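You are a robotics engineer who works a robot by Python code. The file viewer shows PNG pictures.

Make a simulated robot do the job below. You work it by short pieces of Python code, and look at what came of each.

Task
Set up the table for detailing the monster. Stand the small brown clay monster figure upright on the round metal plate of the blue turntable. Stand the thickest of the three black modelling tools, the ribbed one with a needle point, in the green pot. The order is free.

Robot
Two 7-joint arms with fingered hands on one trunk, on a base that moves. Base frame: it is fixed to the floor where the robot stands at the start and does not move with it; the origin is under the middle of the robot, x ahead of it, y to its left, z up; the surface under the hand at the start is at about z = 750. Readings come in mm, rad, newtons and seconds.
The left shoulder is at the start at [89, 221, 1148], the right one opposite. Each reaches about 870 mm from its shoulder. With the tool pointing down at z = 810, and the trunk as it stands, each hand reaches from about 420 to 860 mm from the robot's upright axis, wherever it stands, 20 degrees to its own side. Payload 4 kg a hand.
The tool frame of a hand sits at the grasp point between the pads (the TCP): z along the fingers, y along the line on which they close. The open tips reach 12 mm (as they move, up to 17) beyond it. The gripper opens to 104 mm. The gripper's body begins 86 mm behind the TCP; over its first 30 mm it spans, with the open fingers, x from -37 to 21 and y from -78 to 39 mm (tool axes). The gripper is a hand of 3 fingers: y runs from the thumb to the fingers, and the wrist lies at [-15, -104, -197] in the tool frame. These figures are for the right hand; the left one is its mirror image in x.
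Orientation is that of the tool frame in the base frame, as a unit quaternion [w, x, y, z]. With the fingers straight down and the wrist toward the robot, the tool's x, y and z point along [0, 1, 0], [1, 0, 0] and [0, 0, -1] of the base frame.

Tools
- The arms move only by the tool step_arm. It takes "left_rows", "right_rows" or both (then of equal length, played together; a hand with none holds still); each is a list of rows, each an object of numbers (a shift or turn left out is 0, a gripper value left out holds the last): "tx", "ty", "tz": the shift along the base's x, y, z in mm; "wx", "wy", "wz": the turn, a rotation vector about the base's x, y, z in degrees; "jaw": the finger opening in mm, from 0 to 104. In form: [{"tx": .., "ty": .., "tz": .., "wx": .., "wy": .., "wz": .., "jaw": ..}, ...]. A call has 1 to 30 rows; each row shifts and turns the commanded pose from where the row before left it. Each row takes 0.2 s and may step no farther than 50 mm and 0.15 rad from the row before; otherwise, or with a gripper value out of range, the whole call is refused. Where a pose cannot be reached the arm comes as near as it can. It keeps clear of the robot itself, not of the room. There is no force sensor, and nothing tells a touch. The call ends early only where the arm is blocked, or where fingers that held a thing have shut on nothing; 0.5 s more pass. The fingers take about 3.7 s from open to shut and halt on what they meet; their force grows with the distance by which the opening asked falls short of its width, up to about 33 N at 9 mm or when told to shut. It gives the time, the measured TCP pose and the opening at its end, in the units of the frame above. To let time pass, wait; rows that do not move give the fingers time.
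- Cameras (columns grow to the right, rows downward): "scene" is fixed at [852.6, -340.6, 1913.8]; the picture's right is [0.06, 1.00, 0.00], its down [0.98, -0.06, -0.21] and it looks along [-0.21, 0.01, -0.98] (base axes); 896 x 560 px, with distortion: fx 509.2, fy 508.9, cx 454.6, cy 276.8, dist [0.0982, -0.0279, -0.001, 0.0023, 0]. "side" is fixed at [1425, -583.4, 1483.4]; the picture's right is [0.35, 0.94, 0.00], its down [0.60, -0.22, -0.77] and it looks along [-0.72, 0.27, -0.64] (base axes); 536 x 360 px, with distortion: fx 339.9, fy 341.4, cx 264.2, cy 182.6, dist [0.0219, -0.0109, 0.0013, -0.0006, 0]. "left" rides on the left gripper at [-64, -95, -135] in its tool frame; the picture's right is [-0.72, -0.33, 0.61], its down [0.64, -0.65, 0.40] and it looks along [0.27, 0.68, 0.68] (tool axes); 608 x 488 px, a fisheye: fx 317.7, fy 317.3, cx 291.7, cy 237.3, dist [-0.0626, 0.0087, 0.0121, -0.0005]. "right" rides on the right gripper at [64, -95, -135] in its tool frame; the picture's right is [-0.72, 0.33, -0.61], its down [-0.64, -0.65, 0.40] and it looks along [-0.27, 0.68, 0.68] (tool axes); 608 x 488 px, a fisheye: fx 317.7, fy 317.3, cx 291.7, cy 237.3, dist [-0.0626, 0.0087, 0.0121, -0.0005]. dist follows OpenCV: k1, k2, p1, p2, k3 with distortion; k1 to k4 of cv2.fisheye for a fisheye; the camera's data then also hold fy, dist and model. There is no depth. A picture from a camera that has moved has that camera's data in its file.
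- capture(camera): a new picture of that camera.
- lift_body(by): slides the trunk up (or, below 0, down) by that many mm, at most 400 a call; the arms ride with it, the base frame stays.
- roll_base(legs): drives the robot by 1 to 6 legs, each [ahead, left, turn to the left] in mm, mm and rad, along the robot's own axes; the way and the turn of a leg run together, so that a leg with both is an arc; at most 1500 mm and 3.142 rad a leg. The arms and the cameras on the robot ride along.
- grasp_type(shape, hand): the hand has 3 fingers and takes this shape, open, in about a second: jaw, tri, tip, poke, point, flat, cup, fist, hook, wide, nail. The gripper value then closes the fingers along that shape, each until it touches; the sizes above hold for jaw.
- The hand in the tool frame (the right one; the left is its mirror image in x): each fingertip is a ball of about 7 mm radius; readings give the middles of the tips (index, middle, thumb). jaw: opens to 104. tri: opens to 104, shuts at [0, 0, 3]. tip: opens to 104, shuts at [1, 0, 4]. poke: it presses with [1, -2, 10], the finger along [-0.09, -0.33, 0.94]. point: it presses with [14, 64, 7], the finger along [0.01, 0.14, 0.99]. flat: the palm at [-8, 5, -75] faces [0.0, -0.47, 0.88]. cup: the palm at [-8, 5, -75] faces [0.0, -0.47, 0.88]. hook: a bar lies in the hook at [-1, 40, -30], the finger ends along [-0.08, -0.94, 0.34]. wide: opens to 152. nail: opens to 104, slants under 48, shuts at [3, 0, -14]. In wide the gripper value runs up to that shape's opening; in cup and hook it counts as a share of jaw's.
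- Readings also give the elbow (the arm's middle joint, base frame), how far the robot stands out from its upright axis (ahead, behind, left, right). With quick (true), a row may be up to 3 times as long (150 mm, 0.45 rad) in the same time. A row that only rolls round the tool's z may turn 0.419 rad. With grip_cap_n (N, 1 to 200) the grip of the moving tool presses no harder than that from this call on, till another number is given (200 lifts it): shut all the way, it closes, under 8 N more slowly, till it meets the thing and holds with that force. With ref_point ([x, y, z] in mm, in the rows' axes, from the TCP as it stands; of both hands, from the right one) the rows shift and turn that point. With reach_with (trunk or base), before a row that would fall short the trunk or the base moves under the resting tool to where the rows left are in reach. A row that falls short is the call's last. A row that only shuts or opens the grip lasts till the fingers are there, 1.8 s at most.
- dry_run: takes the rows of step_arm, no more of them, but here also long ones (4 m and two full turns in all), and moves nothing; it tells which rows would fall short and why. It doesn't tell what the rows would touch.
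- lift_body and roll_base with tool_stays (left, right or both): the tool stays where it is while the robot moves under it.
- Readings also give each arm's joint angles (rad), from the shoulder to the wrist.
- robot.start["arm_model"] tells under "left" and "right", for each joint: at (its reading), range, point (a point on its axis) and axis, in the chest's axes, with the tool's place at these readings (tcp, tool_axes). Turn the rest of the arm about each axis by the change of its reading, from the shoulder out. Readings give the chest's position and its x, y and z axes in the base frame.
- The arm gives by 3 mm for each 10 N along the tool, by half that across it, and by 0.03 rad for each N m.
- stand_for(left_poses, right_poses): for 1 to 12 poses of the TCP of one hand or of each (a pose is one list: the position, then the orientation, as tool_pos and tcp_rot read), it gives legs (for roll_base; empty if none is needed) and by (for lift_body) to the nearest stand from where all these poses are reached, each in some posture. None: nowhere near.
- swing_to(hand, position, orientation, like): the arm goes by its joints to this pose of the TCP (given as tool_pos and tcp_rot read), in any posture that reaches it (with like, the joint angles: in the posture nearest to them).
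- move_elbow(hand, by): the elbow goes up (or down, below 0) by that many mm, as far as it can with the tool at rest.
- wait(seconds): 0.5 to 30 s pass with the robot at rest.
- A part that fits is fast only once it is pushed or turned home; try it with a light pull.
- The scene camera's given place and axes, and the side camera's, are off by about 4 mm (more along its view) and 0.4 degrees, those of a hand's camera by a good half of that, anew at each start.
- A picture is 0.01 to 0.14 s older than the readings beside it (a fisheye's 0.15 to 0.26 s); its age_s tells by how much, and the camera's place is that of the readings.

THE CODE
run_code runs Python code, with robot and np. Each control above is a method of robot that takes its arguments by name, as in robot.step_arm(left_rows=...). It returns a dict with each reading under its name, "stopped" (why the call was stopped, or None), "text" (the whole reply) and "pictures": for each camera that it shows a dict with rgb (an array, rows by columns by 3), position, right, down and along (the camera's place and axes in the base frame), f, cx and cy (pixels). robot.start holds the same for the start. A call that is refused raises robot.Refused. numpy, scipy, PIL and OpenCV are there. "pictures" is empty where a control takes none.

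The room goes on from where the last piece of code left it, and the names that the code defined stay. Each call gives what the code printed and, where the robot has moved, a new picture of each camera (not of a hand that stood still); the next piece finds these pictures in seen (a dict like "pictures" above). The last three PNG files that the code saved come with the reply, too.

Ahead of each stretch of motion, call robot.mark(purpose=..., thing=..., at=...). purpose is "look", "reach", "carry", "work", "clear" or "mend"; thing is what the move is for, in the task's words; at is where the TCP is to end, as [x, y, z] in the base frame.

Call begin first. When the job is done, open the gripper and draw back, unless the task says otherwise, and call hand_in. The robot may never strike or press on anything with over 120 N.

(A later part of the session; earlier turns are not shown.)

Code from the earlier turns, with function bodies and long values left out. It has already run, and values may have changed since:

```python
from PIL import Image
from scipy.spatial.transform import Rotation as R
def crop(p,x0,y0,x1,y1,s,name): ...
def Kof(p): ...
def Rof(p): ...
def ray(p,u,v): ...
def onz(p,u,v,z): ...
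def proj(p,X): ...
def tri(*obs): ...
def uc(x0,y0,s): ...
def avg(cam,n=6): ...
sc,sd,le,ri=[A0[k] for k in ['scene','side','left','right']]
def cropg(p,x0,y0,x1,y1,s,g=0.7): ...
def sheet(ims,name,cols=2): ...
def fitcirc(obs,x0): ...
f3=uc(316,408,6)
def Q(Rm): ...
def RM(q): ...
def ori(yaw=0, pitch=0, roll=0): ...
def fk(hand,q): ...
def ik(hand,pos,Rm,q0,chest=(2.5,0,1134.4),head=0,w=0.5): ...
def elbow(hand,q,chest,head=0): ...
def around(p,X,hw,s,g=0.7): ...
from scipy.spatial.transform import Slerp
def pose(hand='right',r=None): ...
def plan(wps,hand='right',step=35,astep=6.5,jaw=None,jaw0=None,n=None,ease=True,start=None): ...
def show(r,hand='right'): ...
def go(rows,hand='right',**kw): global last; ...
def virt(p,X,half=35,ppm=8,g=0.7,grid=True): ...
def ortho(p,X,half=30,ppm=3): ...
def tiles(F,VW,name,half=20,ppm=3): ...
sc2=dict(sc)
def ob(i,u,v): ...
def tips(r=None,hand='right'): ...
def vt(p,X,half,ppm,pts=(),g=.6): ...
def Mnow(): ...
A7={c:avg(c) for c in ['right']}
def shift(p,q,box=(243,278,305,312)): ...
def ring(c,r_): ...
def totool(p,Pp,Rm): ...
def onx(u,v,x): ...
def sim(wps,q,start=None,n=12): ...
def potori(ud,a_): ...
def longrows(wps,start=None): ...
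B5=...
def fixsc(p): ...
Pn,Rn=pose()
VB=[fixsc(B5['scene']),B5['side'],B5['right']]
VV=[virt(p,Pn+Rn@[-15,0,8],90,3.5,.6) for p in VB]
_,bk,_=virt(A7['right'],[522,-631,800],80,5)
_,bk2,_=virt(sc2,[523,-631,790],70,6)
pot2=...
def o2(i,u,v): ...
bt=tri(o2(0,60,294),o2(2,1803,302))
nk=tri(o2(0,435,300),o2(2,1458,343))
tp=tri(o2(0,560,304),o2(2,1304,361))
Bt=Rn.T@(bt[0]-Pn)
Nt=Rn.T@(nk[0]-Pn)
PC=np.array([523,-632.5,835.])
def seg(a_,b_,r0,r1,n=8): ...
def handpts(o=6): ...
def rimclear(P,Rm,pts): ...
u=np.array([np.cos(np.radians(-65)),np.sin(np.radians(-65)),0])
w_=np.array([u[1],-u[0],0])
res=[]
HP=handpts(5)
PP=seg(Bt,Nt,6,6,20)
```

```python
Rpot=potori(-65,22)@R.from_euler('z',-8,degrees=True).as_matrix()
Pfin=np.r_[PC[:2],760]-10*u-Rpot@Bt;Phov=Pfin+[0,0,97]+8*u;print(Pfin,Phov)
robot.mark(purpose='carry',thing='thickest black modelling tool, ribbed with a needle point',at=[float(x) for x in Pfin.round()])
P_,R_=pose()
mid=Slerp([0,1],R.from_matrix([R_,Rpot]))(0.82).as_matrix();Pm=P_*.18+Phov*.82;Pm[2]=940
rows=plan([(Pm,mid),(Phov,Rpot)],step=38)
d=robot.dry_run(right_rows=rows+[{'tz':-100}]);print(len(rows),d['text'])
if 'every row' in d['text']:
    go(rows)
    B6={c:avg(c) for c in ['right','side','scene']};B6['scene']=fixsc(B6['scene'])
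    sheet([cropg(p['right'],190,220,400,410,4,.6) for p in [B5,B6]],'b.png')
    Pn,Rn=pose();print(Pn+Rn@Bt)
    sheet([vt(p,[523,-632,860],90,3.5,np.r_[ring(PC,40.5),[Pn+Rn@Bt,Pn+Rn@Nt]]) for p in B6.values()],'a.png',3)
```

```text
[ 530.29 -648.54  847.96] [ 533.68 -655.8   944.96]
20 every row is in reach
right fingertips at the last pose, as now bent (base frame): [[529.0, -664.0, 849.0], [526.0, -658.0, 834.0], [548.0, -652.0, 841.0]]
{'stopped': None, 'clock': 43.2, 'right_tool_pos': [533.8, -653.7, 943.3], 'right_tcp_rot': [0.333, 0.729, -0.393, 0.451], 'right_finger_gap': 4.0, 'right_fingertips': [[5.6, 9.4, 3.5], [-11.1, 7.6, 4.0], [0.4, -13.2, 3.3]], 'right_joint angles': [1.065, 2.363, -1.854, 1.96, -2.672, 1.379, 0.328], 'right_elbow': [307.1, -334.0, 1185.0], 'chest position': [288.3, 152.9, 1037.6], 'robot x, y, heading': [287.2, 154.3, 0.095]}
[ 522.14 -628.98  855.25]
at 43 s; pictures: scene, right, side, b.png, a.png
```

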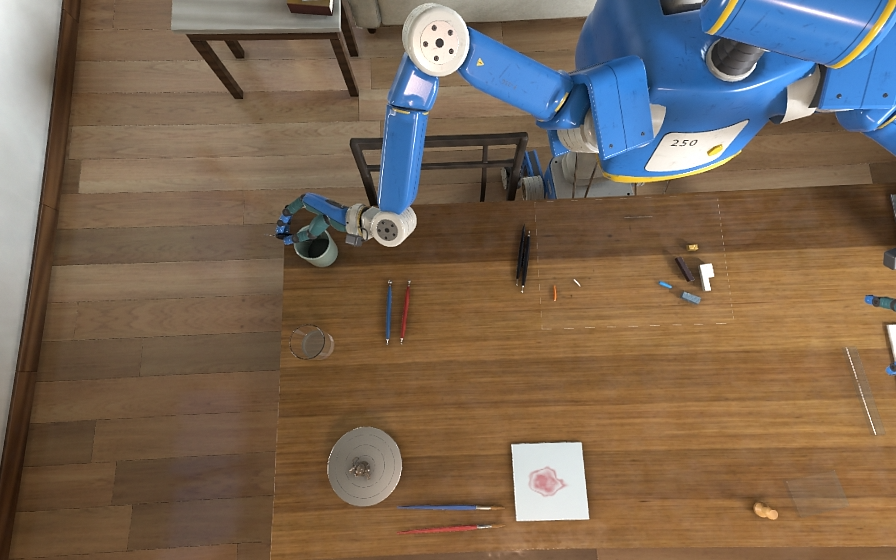

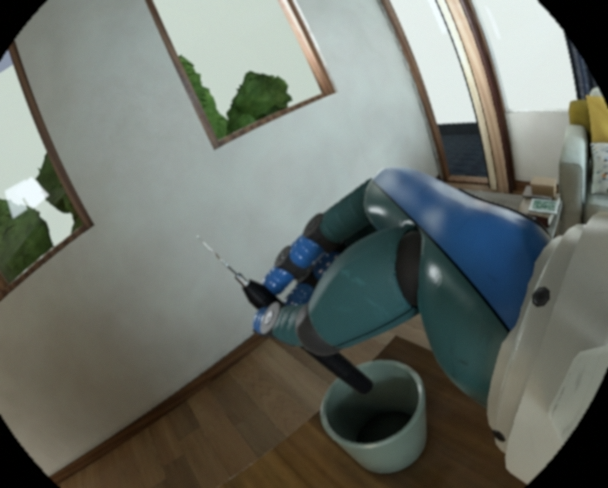

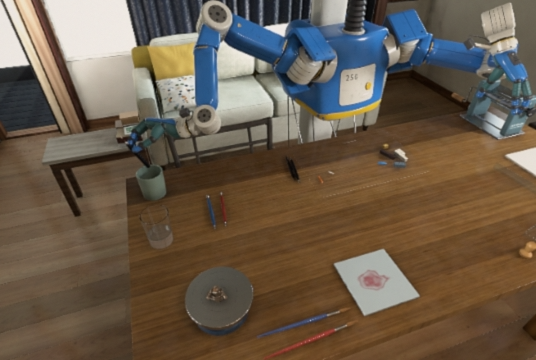

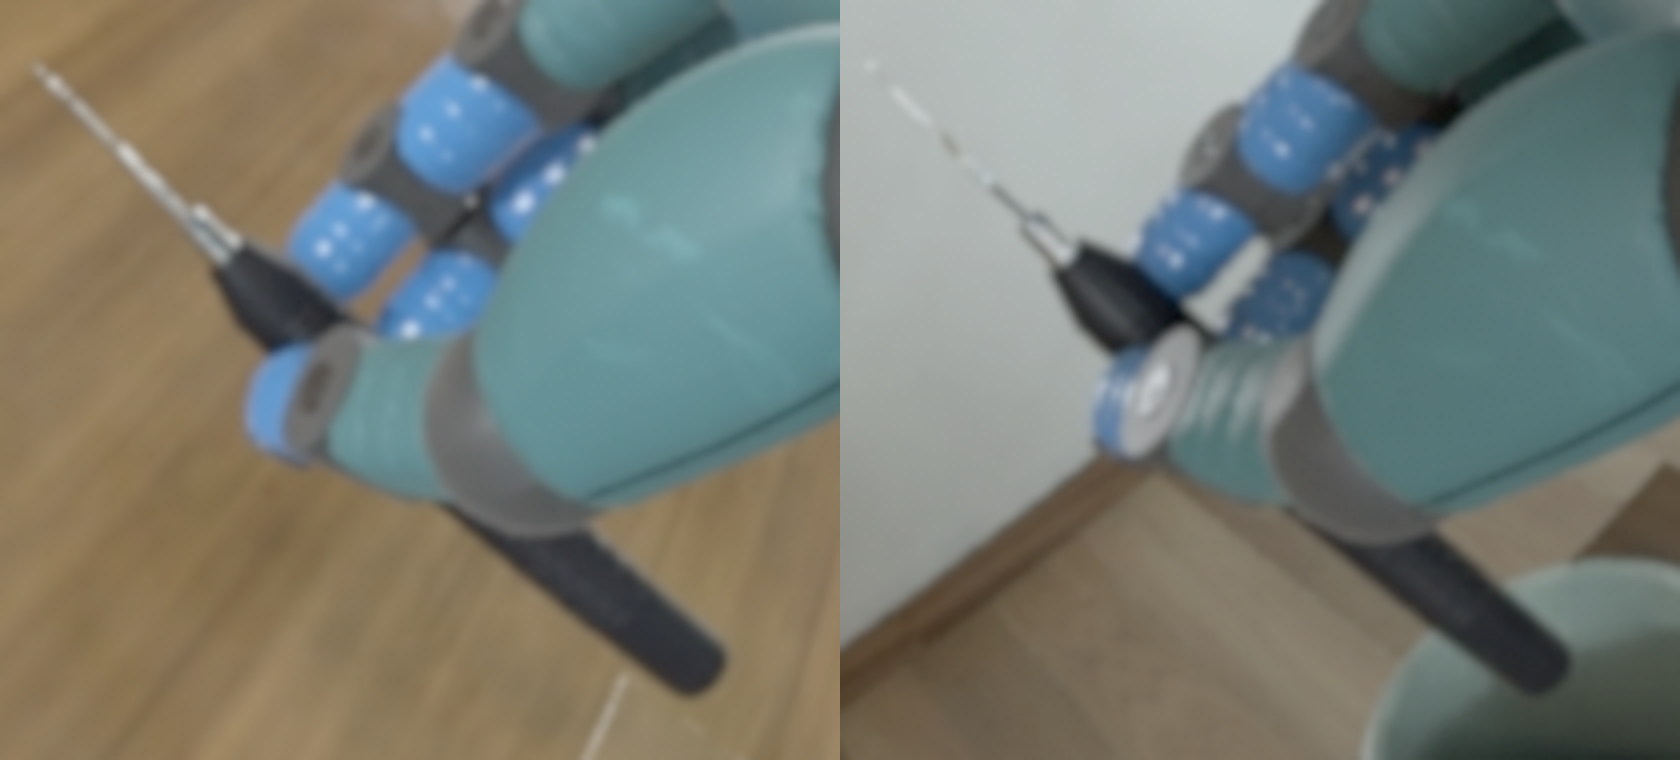

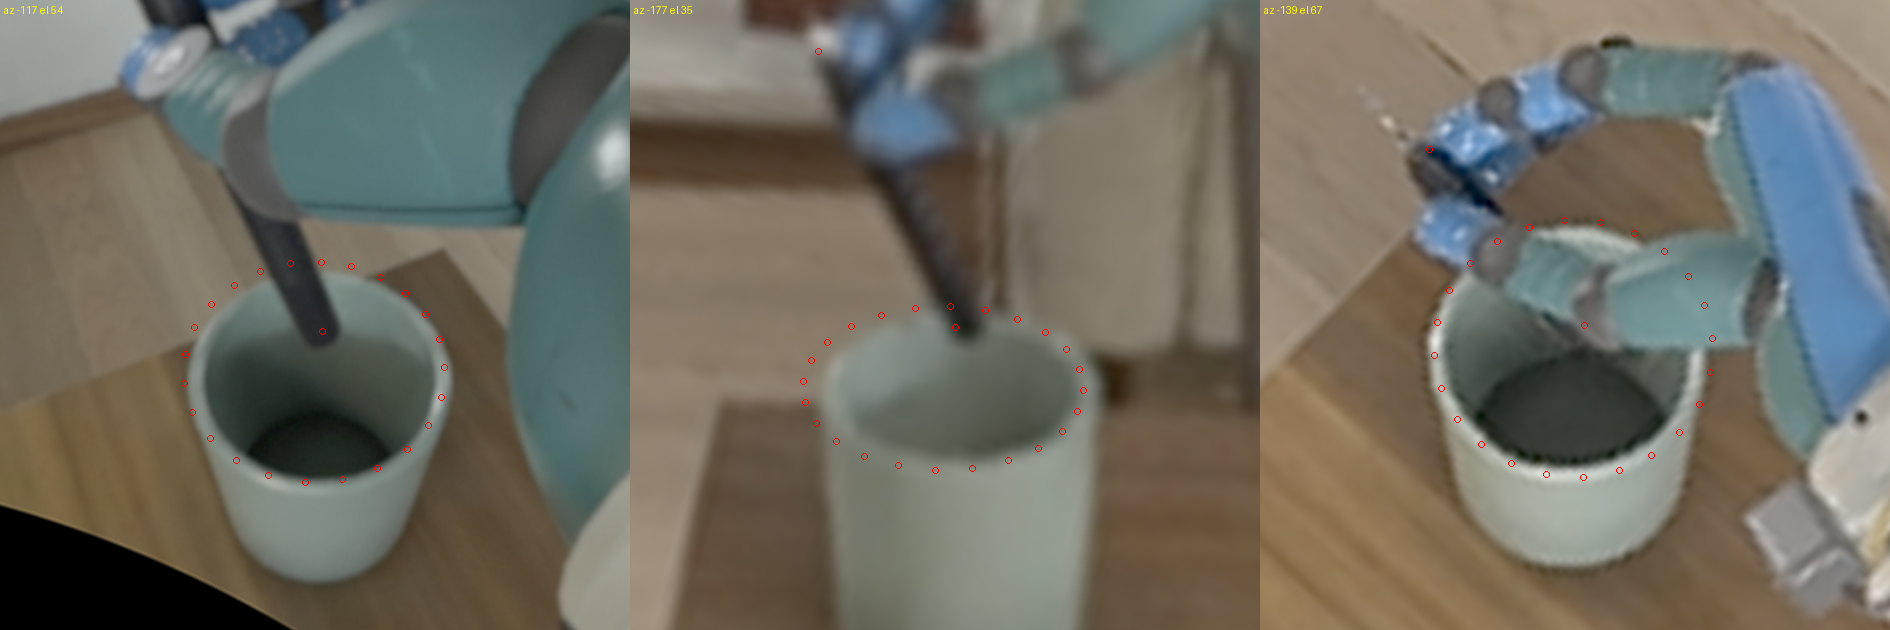

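```python
im,bk3,_=virt(B6['right'],[523,-632,810],60,7,.5);im.save('a.png')
_,bk4,_=virt(B6['right'],[523,-632,860],90,3.5)
print(fitcirc([(B6['right'],[bk4(*q) for q in [(188,380),(452,378),(320,490),(345,270)]]),(A7['right'],[bk(q[0]-800,q[1]) for q in [(995,245),(1415,245),(1205,335),(1205,163)]])],[523,-631,835,40]))
for z in [752,755,758,762,766]:
    print(z,[round(float(np.hypot(*(onz(B6['right'],*bk4(*q),z)[:2]-[521.5,-631]))),1) for q in [(320,412),(252,452),(388,452)]],[round(float(np.hypot(*(onz(sc2,*bk2(*q),z)[:2]-[524.5,-632.5]))),1) for q in [(407,332),(245,430),(585,425)]])
print(np.hypot(*(onz(B6['right'],*bk4(320,583),751)[:2]-[521.5,-631])))
```

```text
(array([ 521.86, -629.56,  834.97,   40.71]), array([ 0.6, -0.5, -0.1, -0.8, -1.2,  0.3,  0.8,  1. ]))
752 [29.3, 29.4, 29.8] [31.5, 31.0, 33.7]
755 [27.6, 28.6, 29.0] [30.3, 30.5, 33.1]
758 [25.9, 27.9, 28.2] [29.1, 29.9, 32.6]
762 [23.7, 27.0, 27.4] [27.4, 29.3, 32.0]
766 [21.4, 26.3, 26.6] [25.8, 28.7, 31.4]
41.37352270016166
at 43 s; pictures: a.png
```

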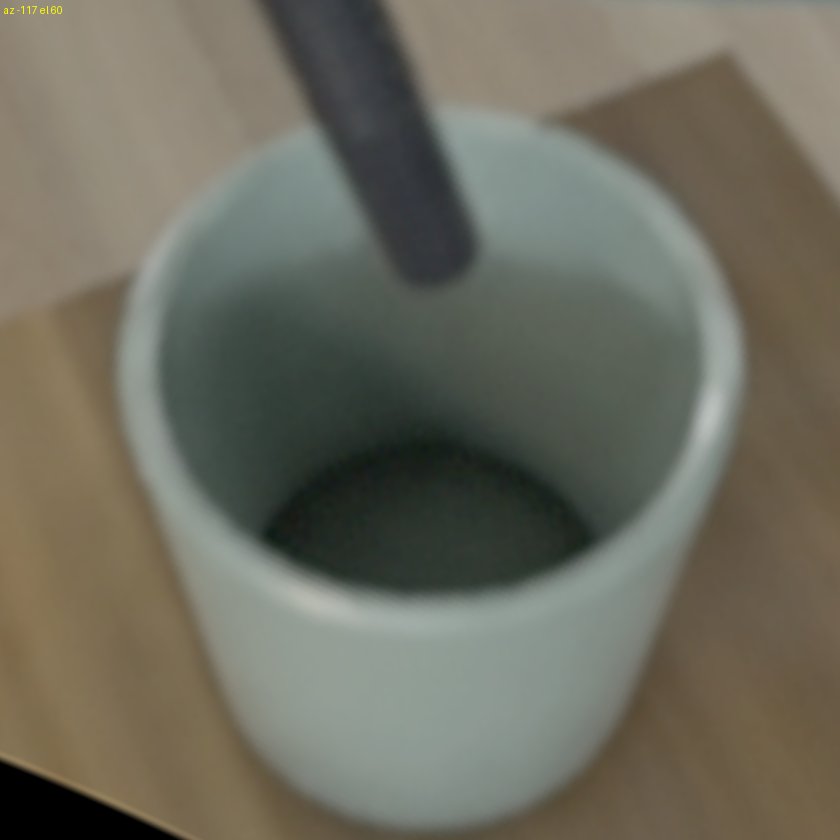

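```python
PC=np.array([522.5,-630.5,835.])
Pfin=np.r_[PC[:2],758.5]-9*u-Rpot@Bt
rows=plan([(Pfin+[0,0,5],Rpot)],step=17)+[{'tz':-3},{'tz':-2}]
go(rows);print(Pfin)
B7={c:avg(c) for c in ['right','side','scene']};B7['scene']=fixsc(B7['scene'])
sheet([cropg(p['right'],190,220,420,440,4,.6) for p in [B6,B7]],'b.png')
Pn,Rn=pose();print(Pn+Rn@Bt)
sheet([vt(p,[523,-632,825],80,4,np.r_[ring(PC,40.5),[Pn+Rn@Bt,Pn+Rn@Nt]]) for p in B7.values()],'a.png',3)
```

```text
{'stopped': None, 'clock': 45.4, 'right_tool_pos': [530.9, -647.3, 846.3], 'right_tcp_rot': [0.332, 0.728, -0.4, 0.447], 'right_finger_gap': 4.0, 'right_fingertips': [[5.6, 9.4, 3.5], [-11.1, 7.6, 4.0], [0.4, -13.2, 3.3]], 'right_joint angles': [1.026, 2.138, -2.061, 1.885, -2.705, 1.382, 0.625], 'right_elbow': [364.4, -360.4, 1156.6], 'chest position': [289.6, 153.0, 1035.4], 'robot x, y, heading': [287.2, 154.3, 0.095]}
[ 530.22 -647.45  846.46]
[ 519.61 -621.53  758.5 ]
at 45 s; pictures: scene, right, side, b.png, a.png
```

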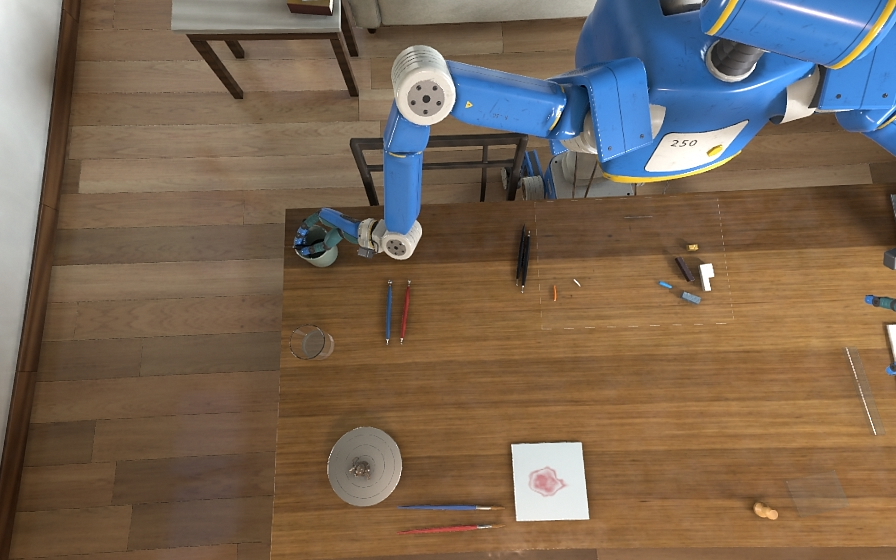

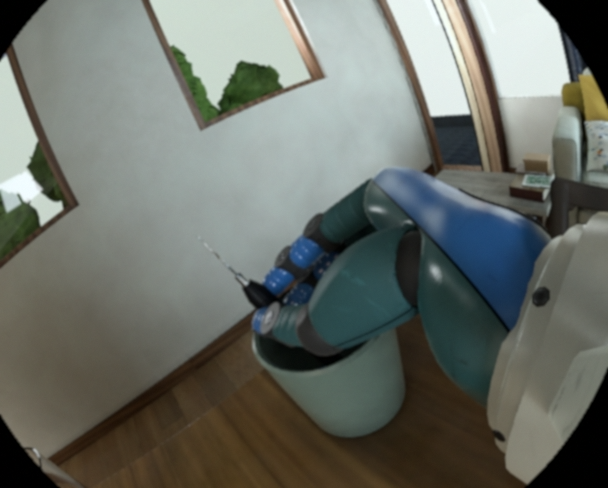

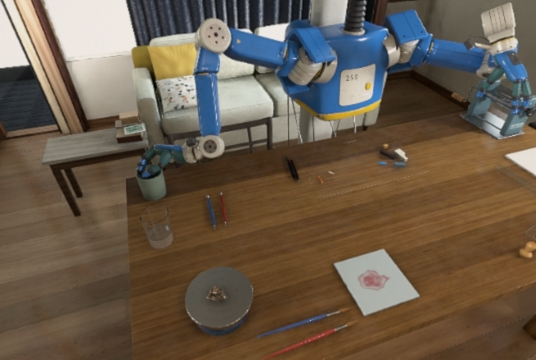

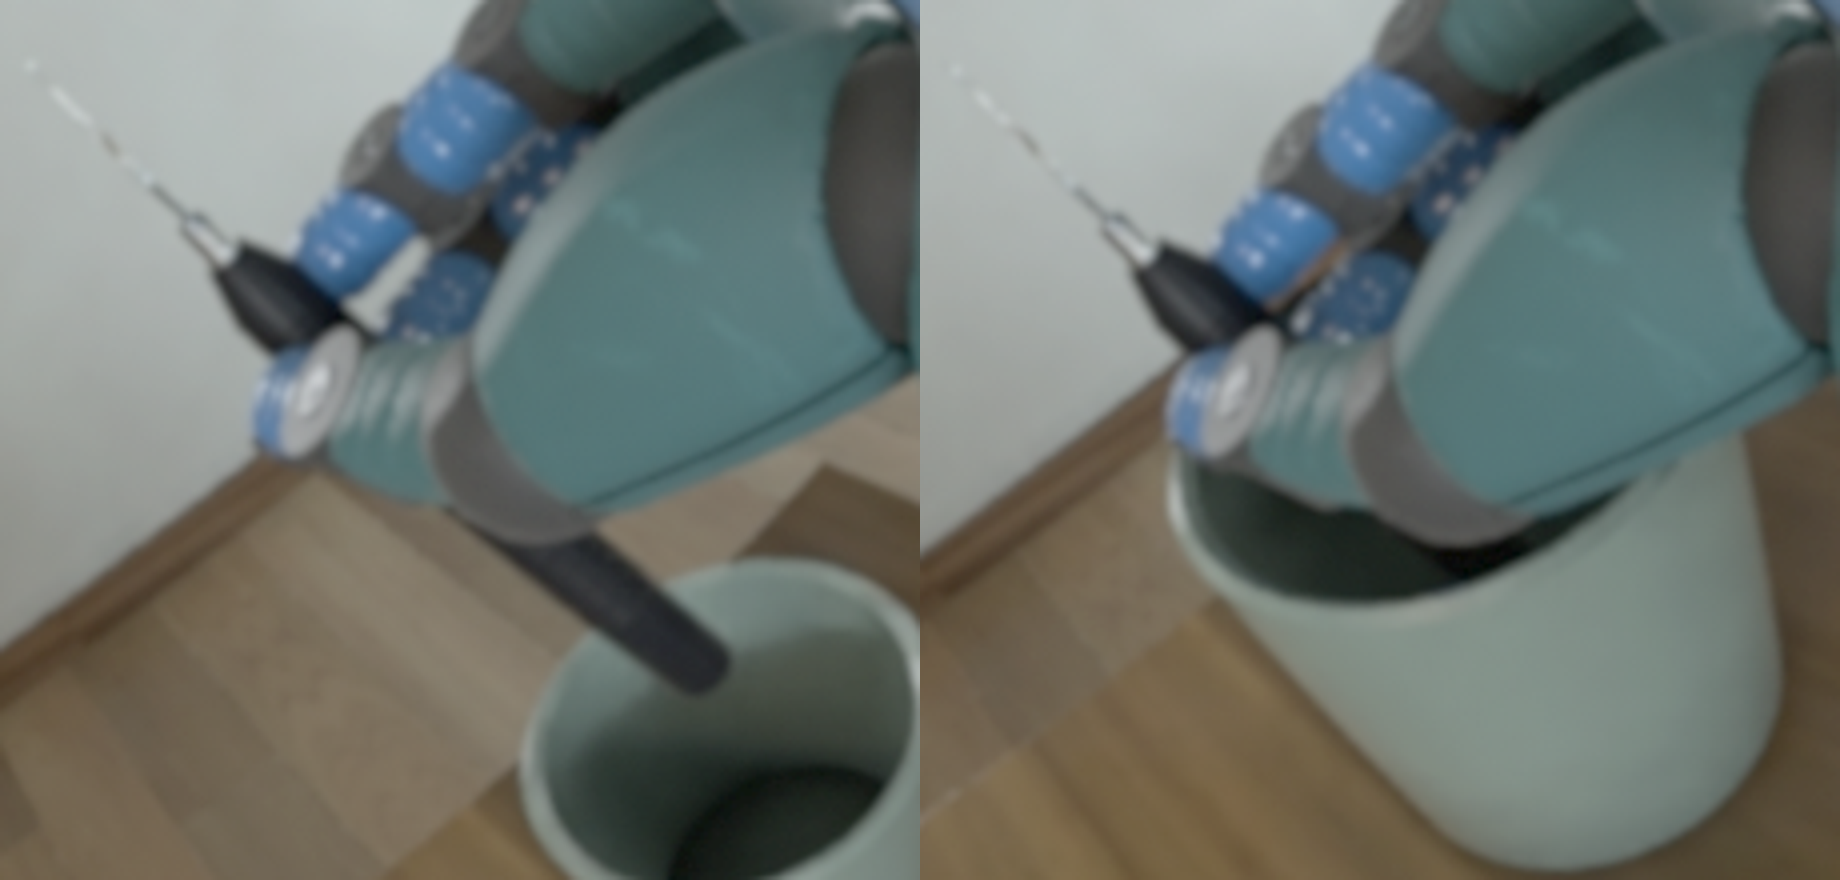

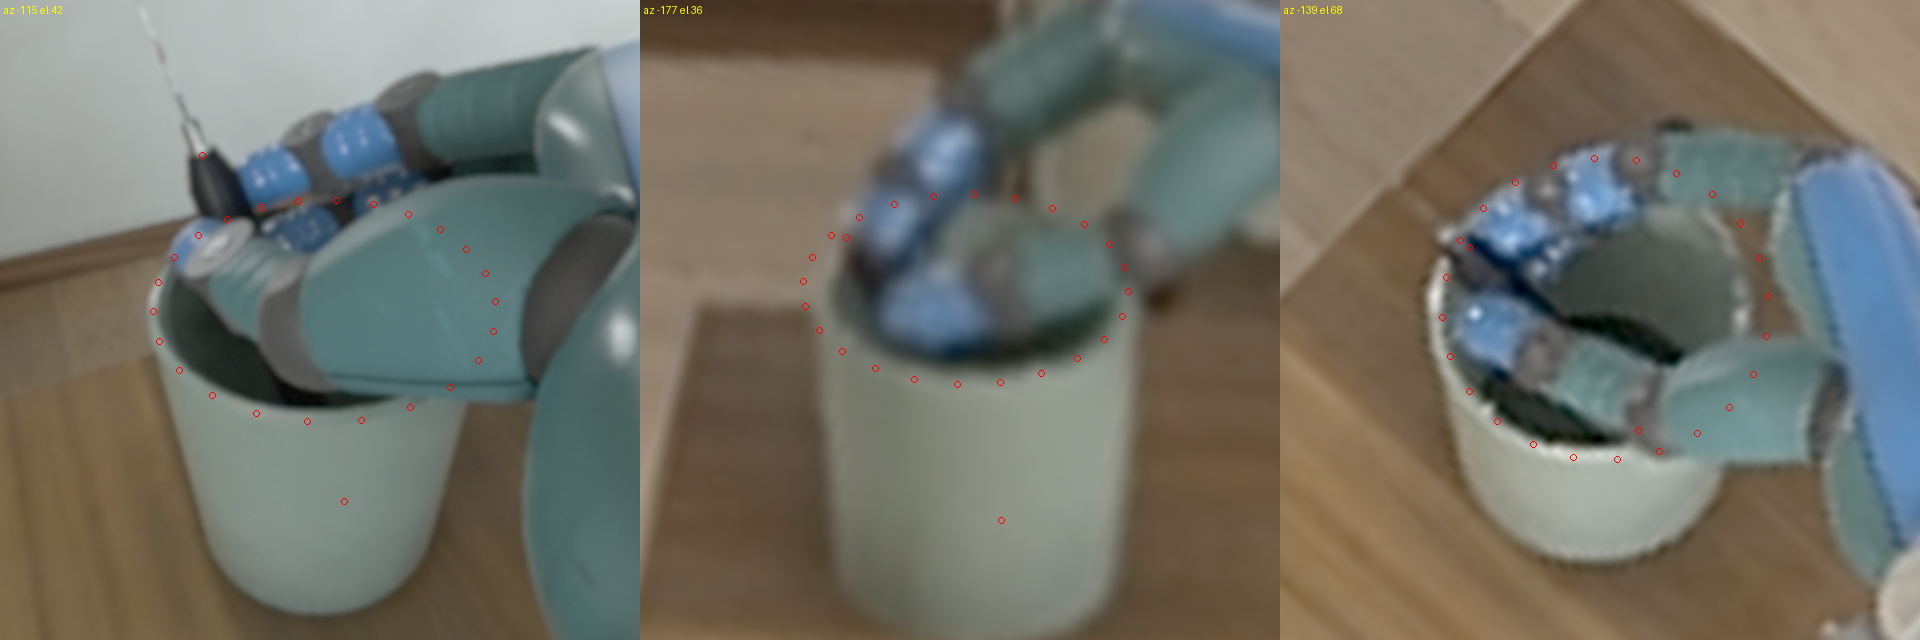

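```python
Pend=Pn-100*u+[0,0,100]
robot.mark(purpose='clear',thing='thickest black modelling tool, ribbed with a needle point',at=[float(x) for x in Pend.round()])
go([{'jaw':14},{'jaw':19},{}])
B8={c:avg(c) for c in ['right','side','scene']};B8['scene']=fixsc(B8['scene'])
sheet([vt(p,[523,-632,825],80,4) for p in B8.values()],'a.png',3)
```

```text
{'stopped': None, 'clock': 46.8, 'right_tool_pos': [531.0, -647.2, 846.6], 'right_tcp_rot': [0.332, 0.728, -0.4, 0.447], 'right_finger_gap': 18.8, 'right_fingertips': [[5.9, 16.7, 3.9], [-11.0, 15.8, 3.8], [0.9, -18.2, 2.7]], 'right_joint angles': [1.026, 2.138, -2.061, 1.887, -2.705, 1.382, 0.623], 'right_elbow': [364.4, -360.4, 1156.6], 'chest position': [289.5, 153.1, 1035.4], 'robot x, y, heading': [287.2, 154.3, 0.095]}
at 47 s; pictures: scene, right, side, a.png
```

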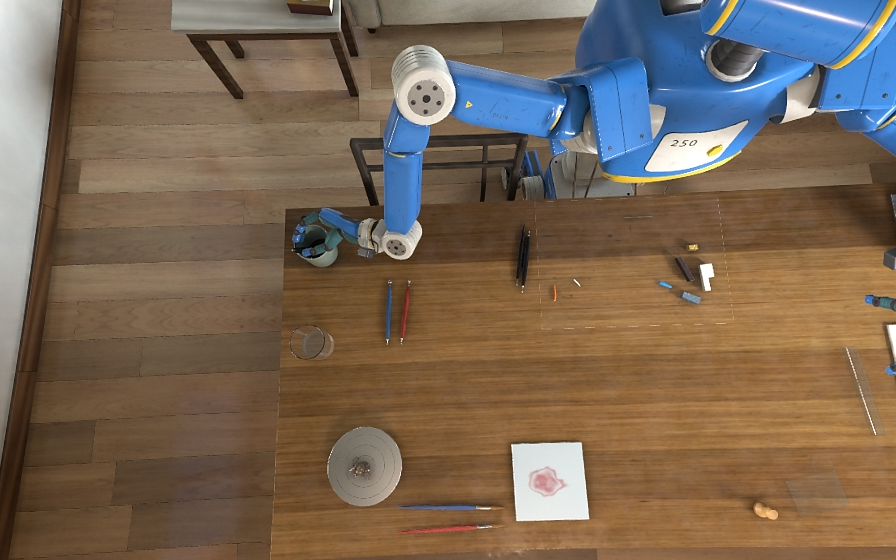

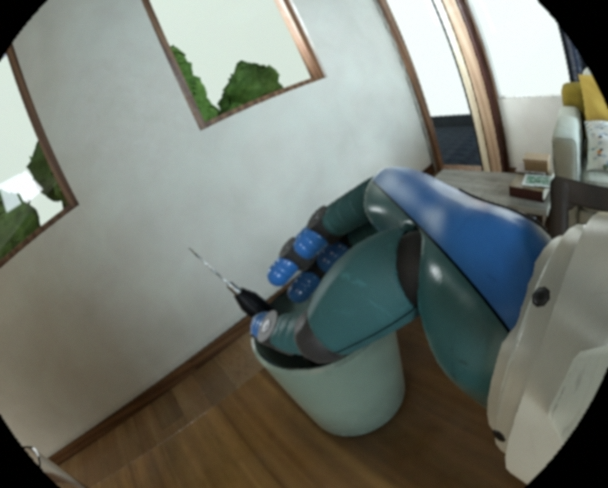

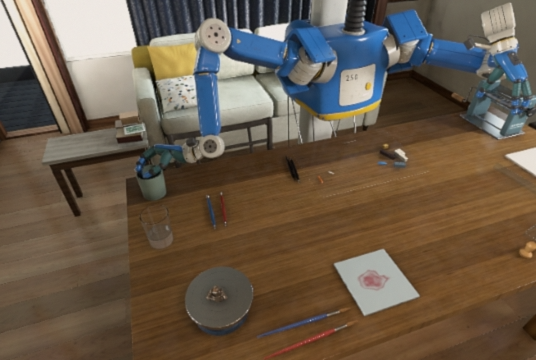

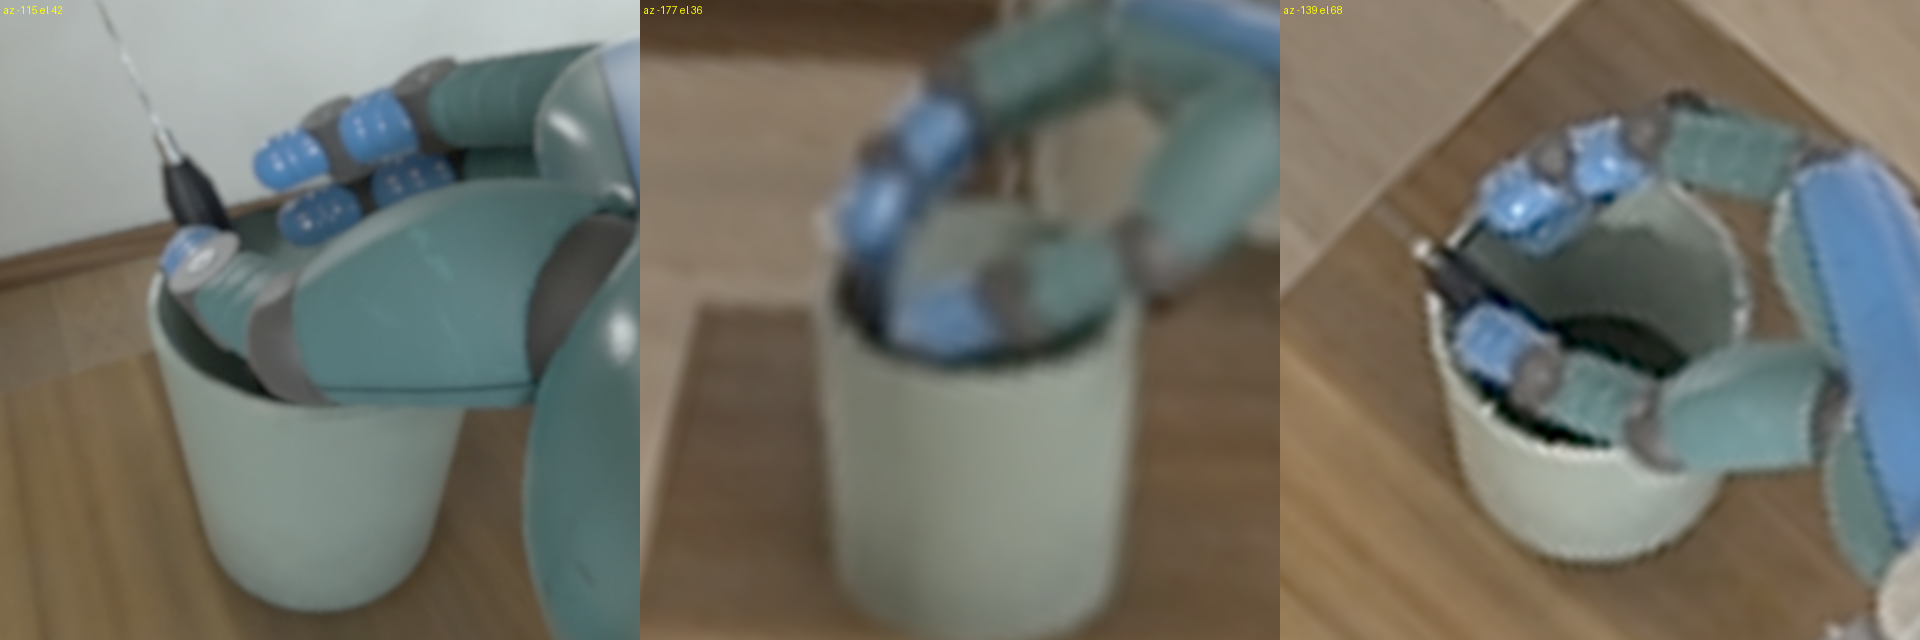

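```python
Pn,Rn=pose();Pend=np.array([520,-540,935.])
robot.mark(purpose='clear',thing='thickest black modelling tool, ribbed with a needle point',at=Pend.tolist())
P1=Pn-18*u+[0,0,32]
rows=plan([(P1,None)],n=3,ease=False)+plan([(Pend,None)],step=26,jaw=104,start=(P1,Rn))
d=robot.dry_run(right_rows=rows);print(len(rows),d['text'])
if 'every row' in d['text']:
    go(rows)
    last=robot.wait(seconds=2);show(last)
    B9={c:avg(c) for c in ['right','side','scene']}
    sheet([vt(p,[523,-632,825],80,3.5) for p in B9.values()]+[vt(B5['right'],[994,-532,815],80,3.5)]+[vt(B9[c],[994,-532,815],80,3.5) for c in ['side','scene']],'a.png',3)
    df=np.abs(B9['scene']['rgb'].astype(int)-sc['rgb'].astype(int)).max(2);Image.fromarray((df*4).clip(0,255).astype(np.uint8)).resize((1344,840)).save('b.png')
```

```text
8 every row is in reach
right fingertips at the last pose, as now bent (base frame): [[509.0, -554.0, 942.0], [504.0, -549.0, 926.0], [537.0, -536.0, 932.0]]
{'stopped': None, 'clock': 48.9, 'right_tool_pos': [519.7, -541.8, 935.9], 'right_tcp_rot': [0.333, 0.728, -0.4, 0.447], 'right_finger_gap': 103.6, 'right_fingertips': [[6.1, 59.4, 2.8], [-11.5, 58.9, 4.2], [0.3, -59.9, 0.4]], 'right_joint angles': [0.929, 2.431, -1.731, 2.353, -2.621, 1.642, 0.496], 'right_elbow': [299.3, -317.6, 1212.7], 'chest position': [289.4, 153.4, 1035.7], 'robot x, y, heading': [287.2, 154.3, 0.095]}
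{'stopped': None, 'clock': 50.9, 'right_tool_pos': [519.7, -541.9, 936.2], 'right_tcp_rot': [0.332, 0.728, -0.4, 0.447], 'right_finger_gap': 103.6, 'right_fingertips': [[6.1, 59.4, 2.8], [-11.5, 58.9, 4.2], [0.3, -59.9, 0.4]], 'right_joint angles': [0.929, 2.433, -1.73, 2.353, -2.621, 1.642, 0.496], 'right_elbow': [299.3, -317.6, 1212.7], 'chest position': [289.3, 153.4, 1035.7], 'robot x, y, heading': [287.2, 154.3, 0.095]}
at 51 s; pictures: scene, right, side, a.png, b.png
```

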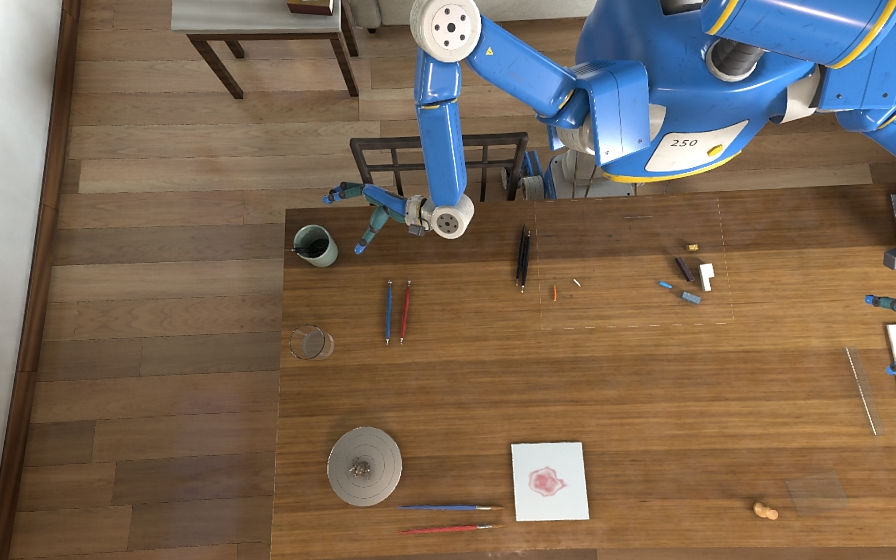

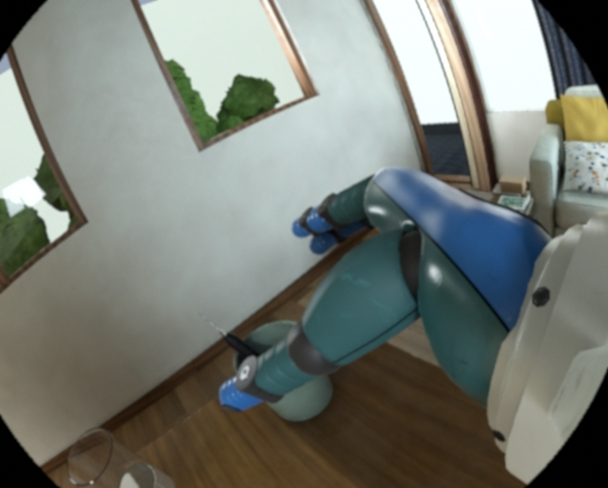

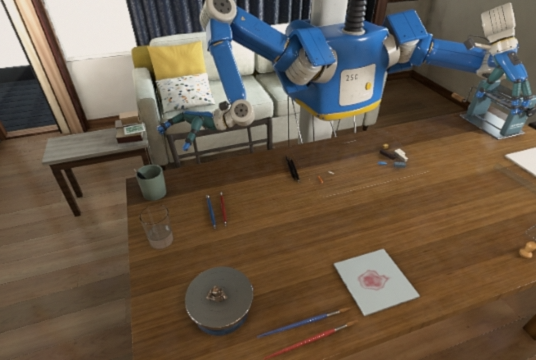

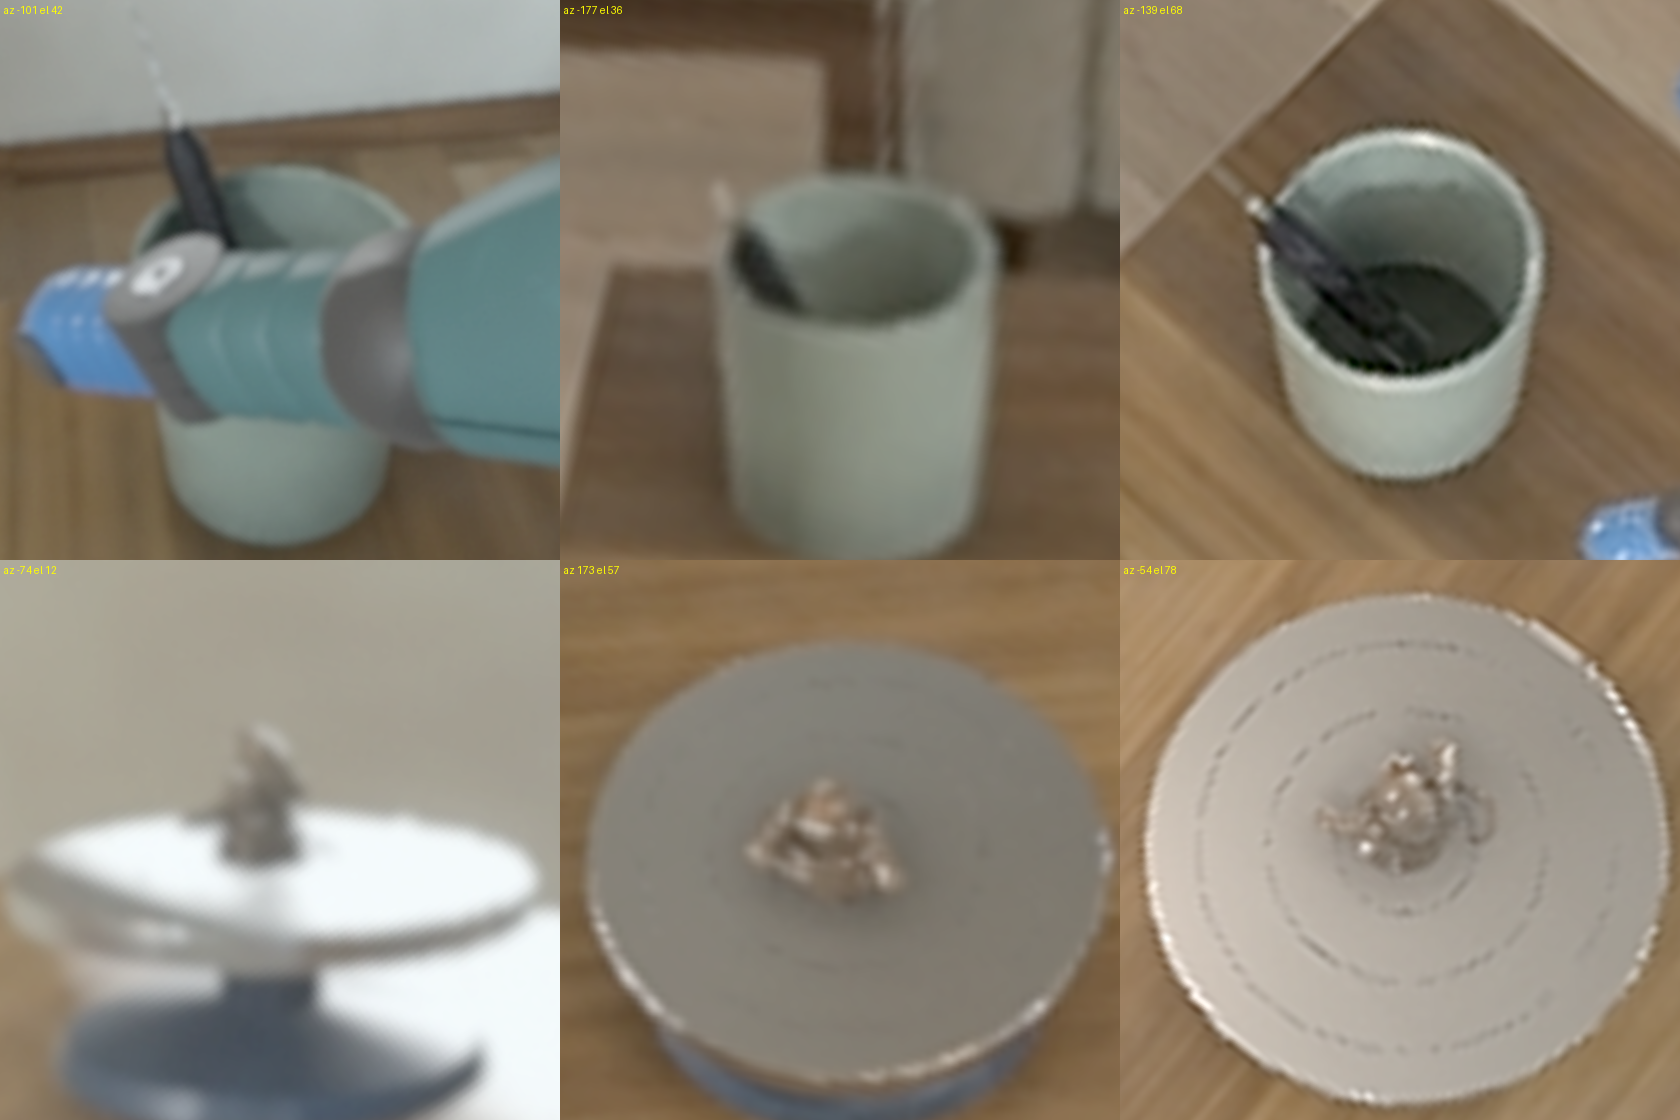

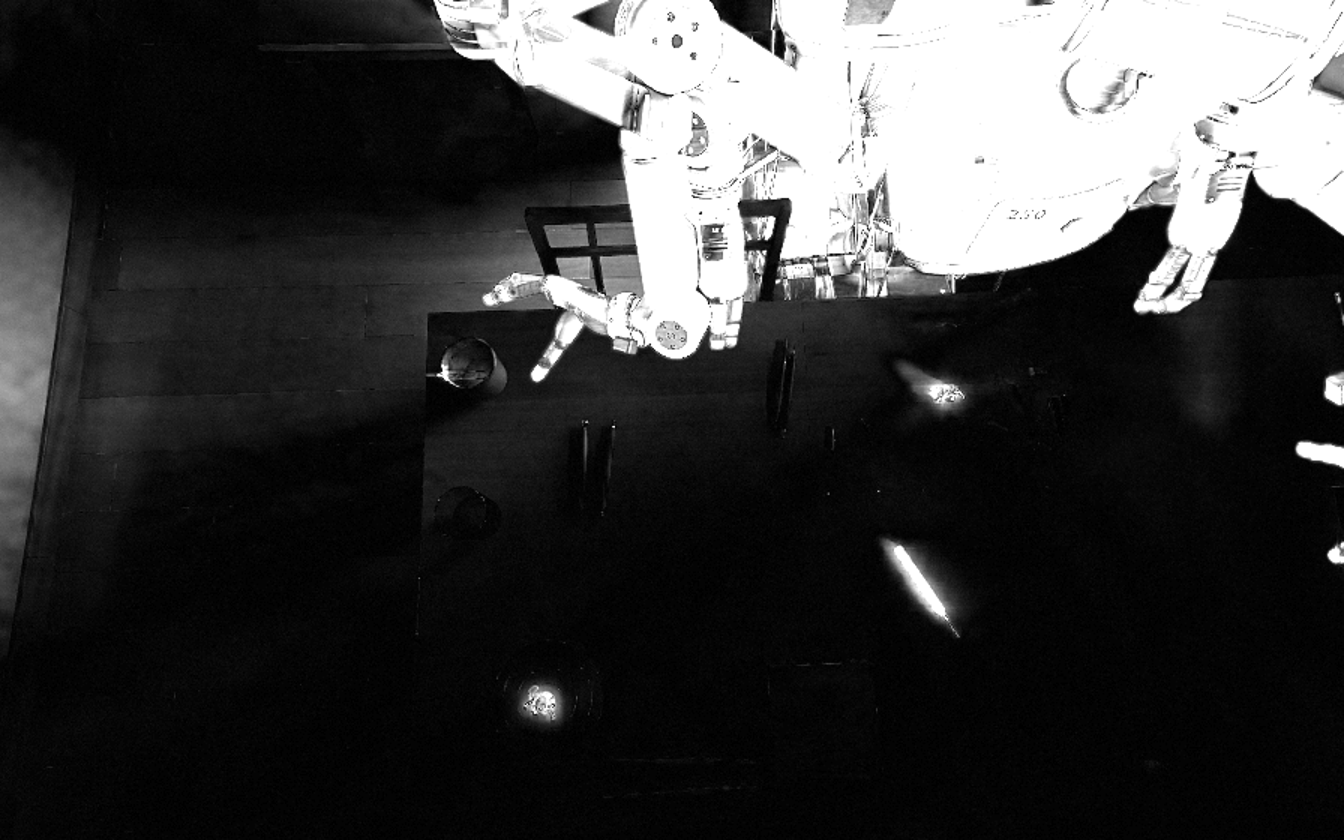

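Request:
hand_in()

```text
Handed in.
```

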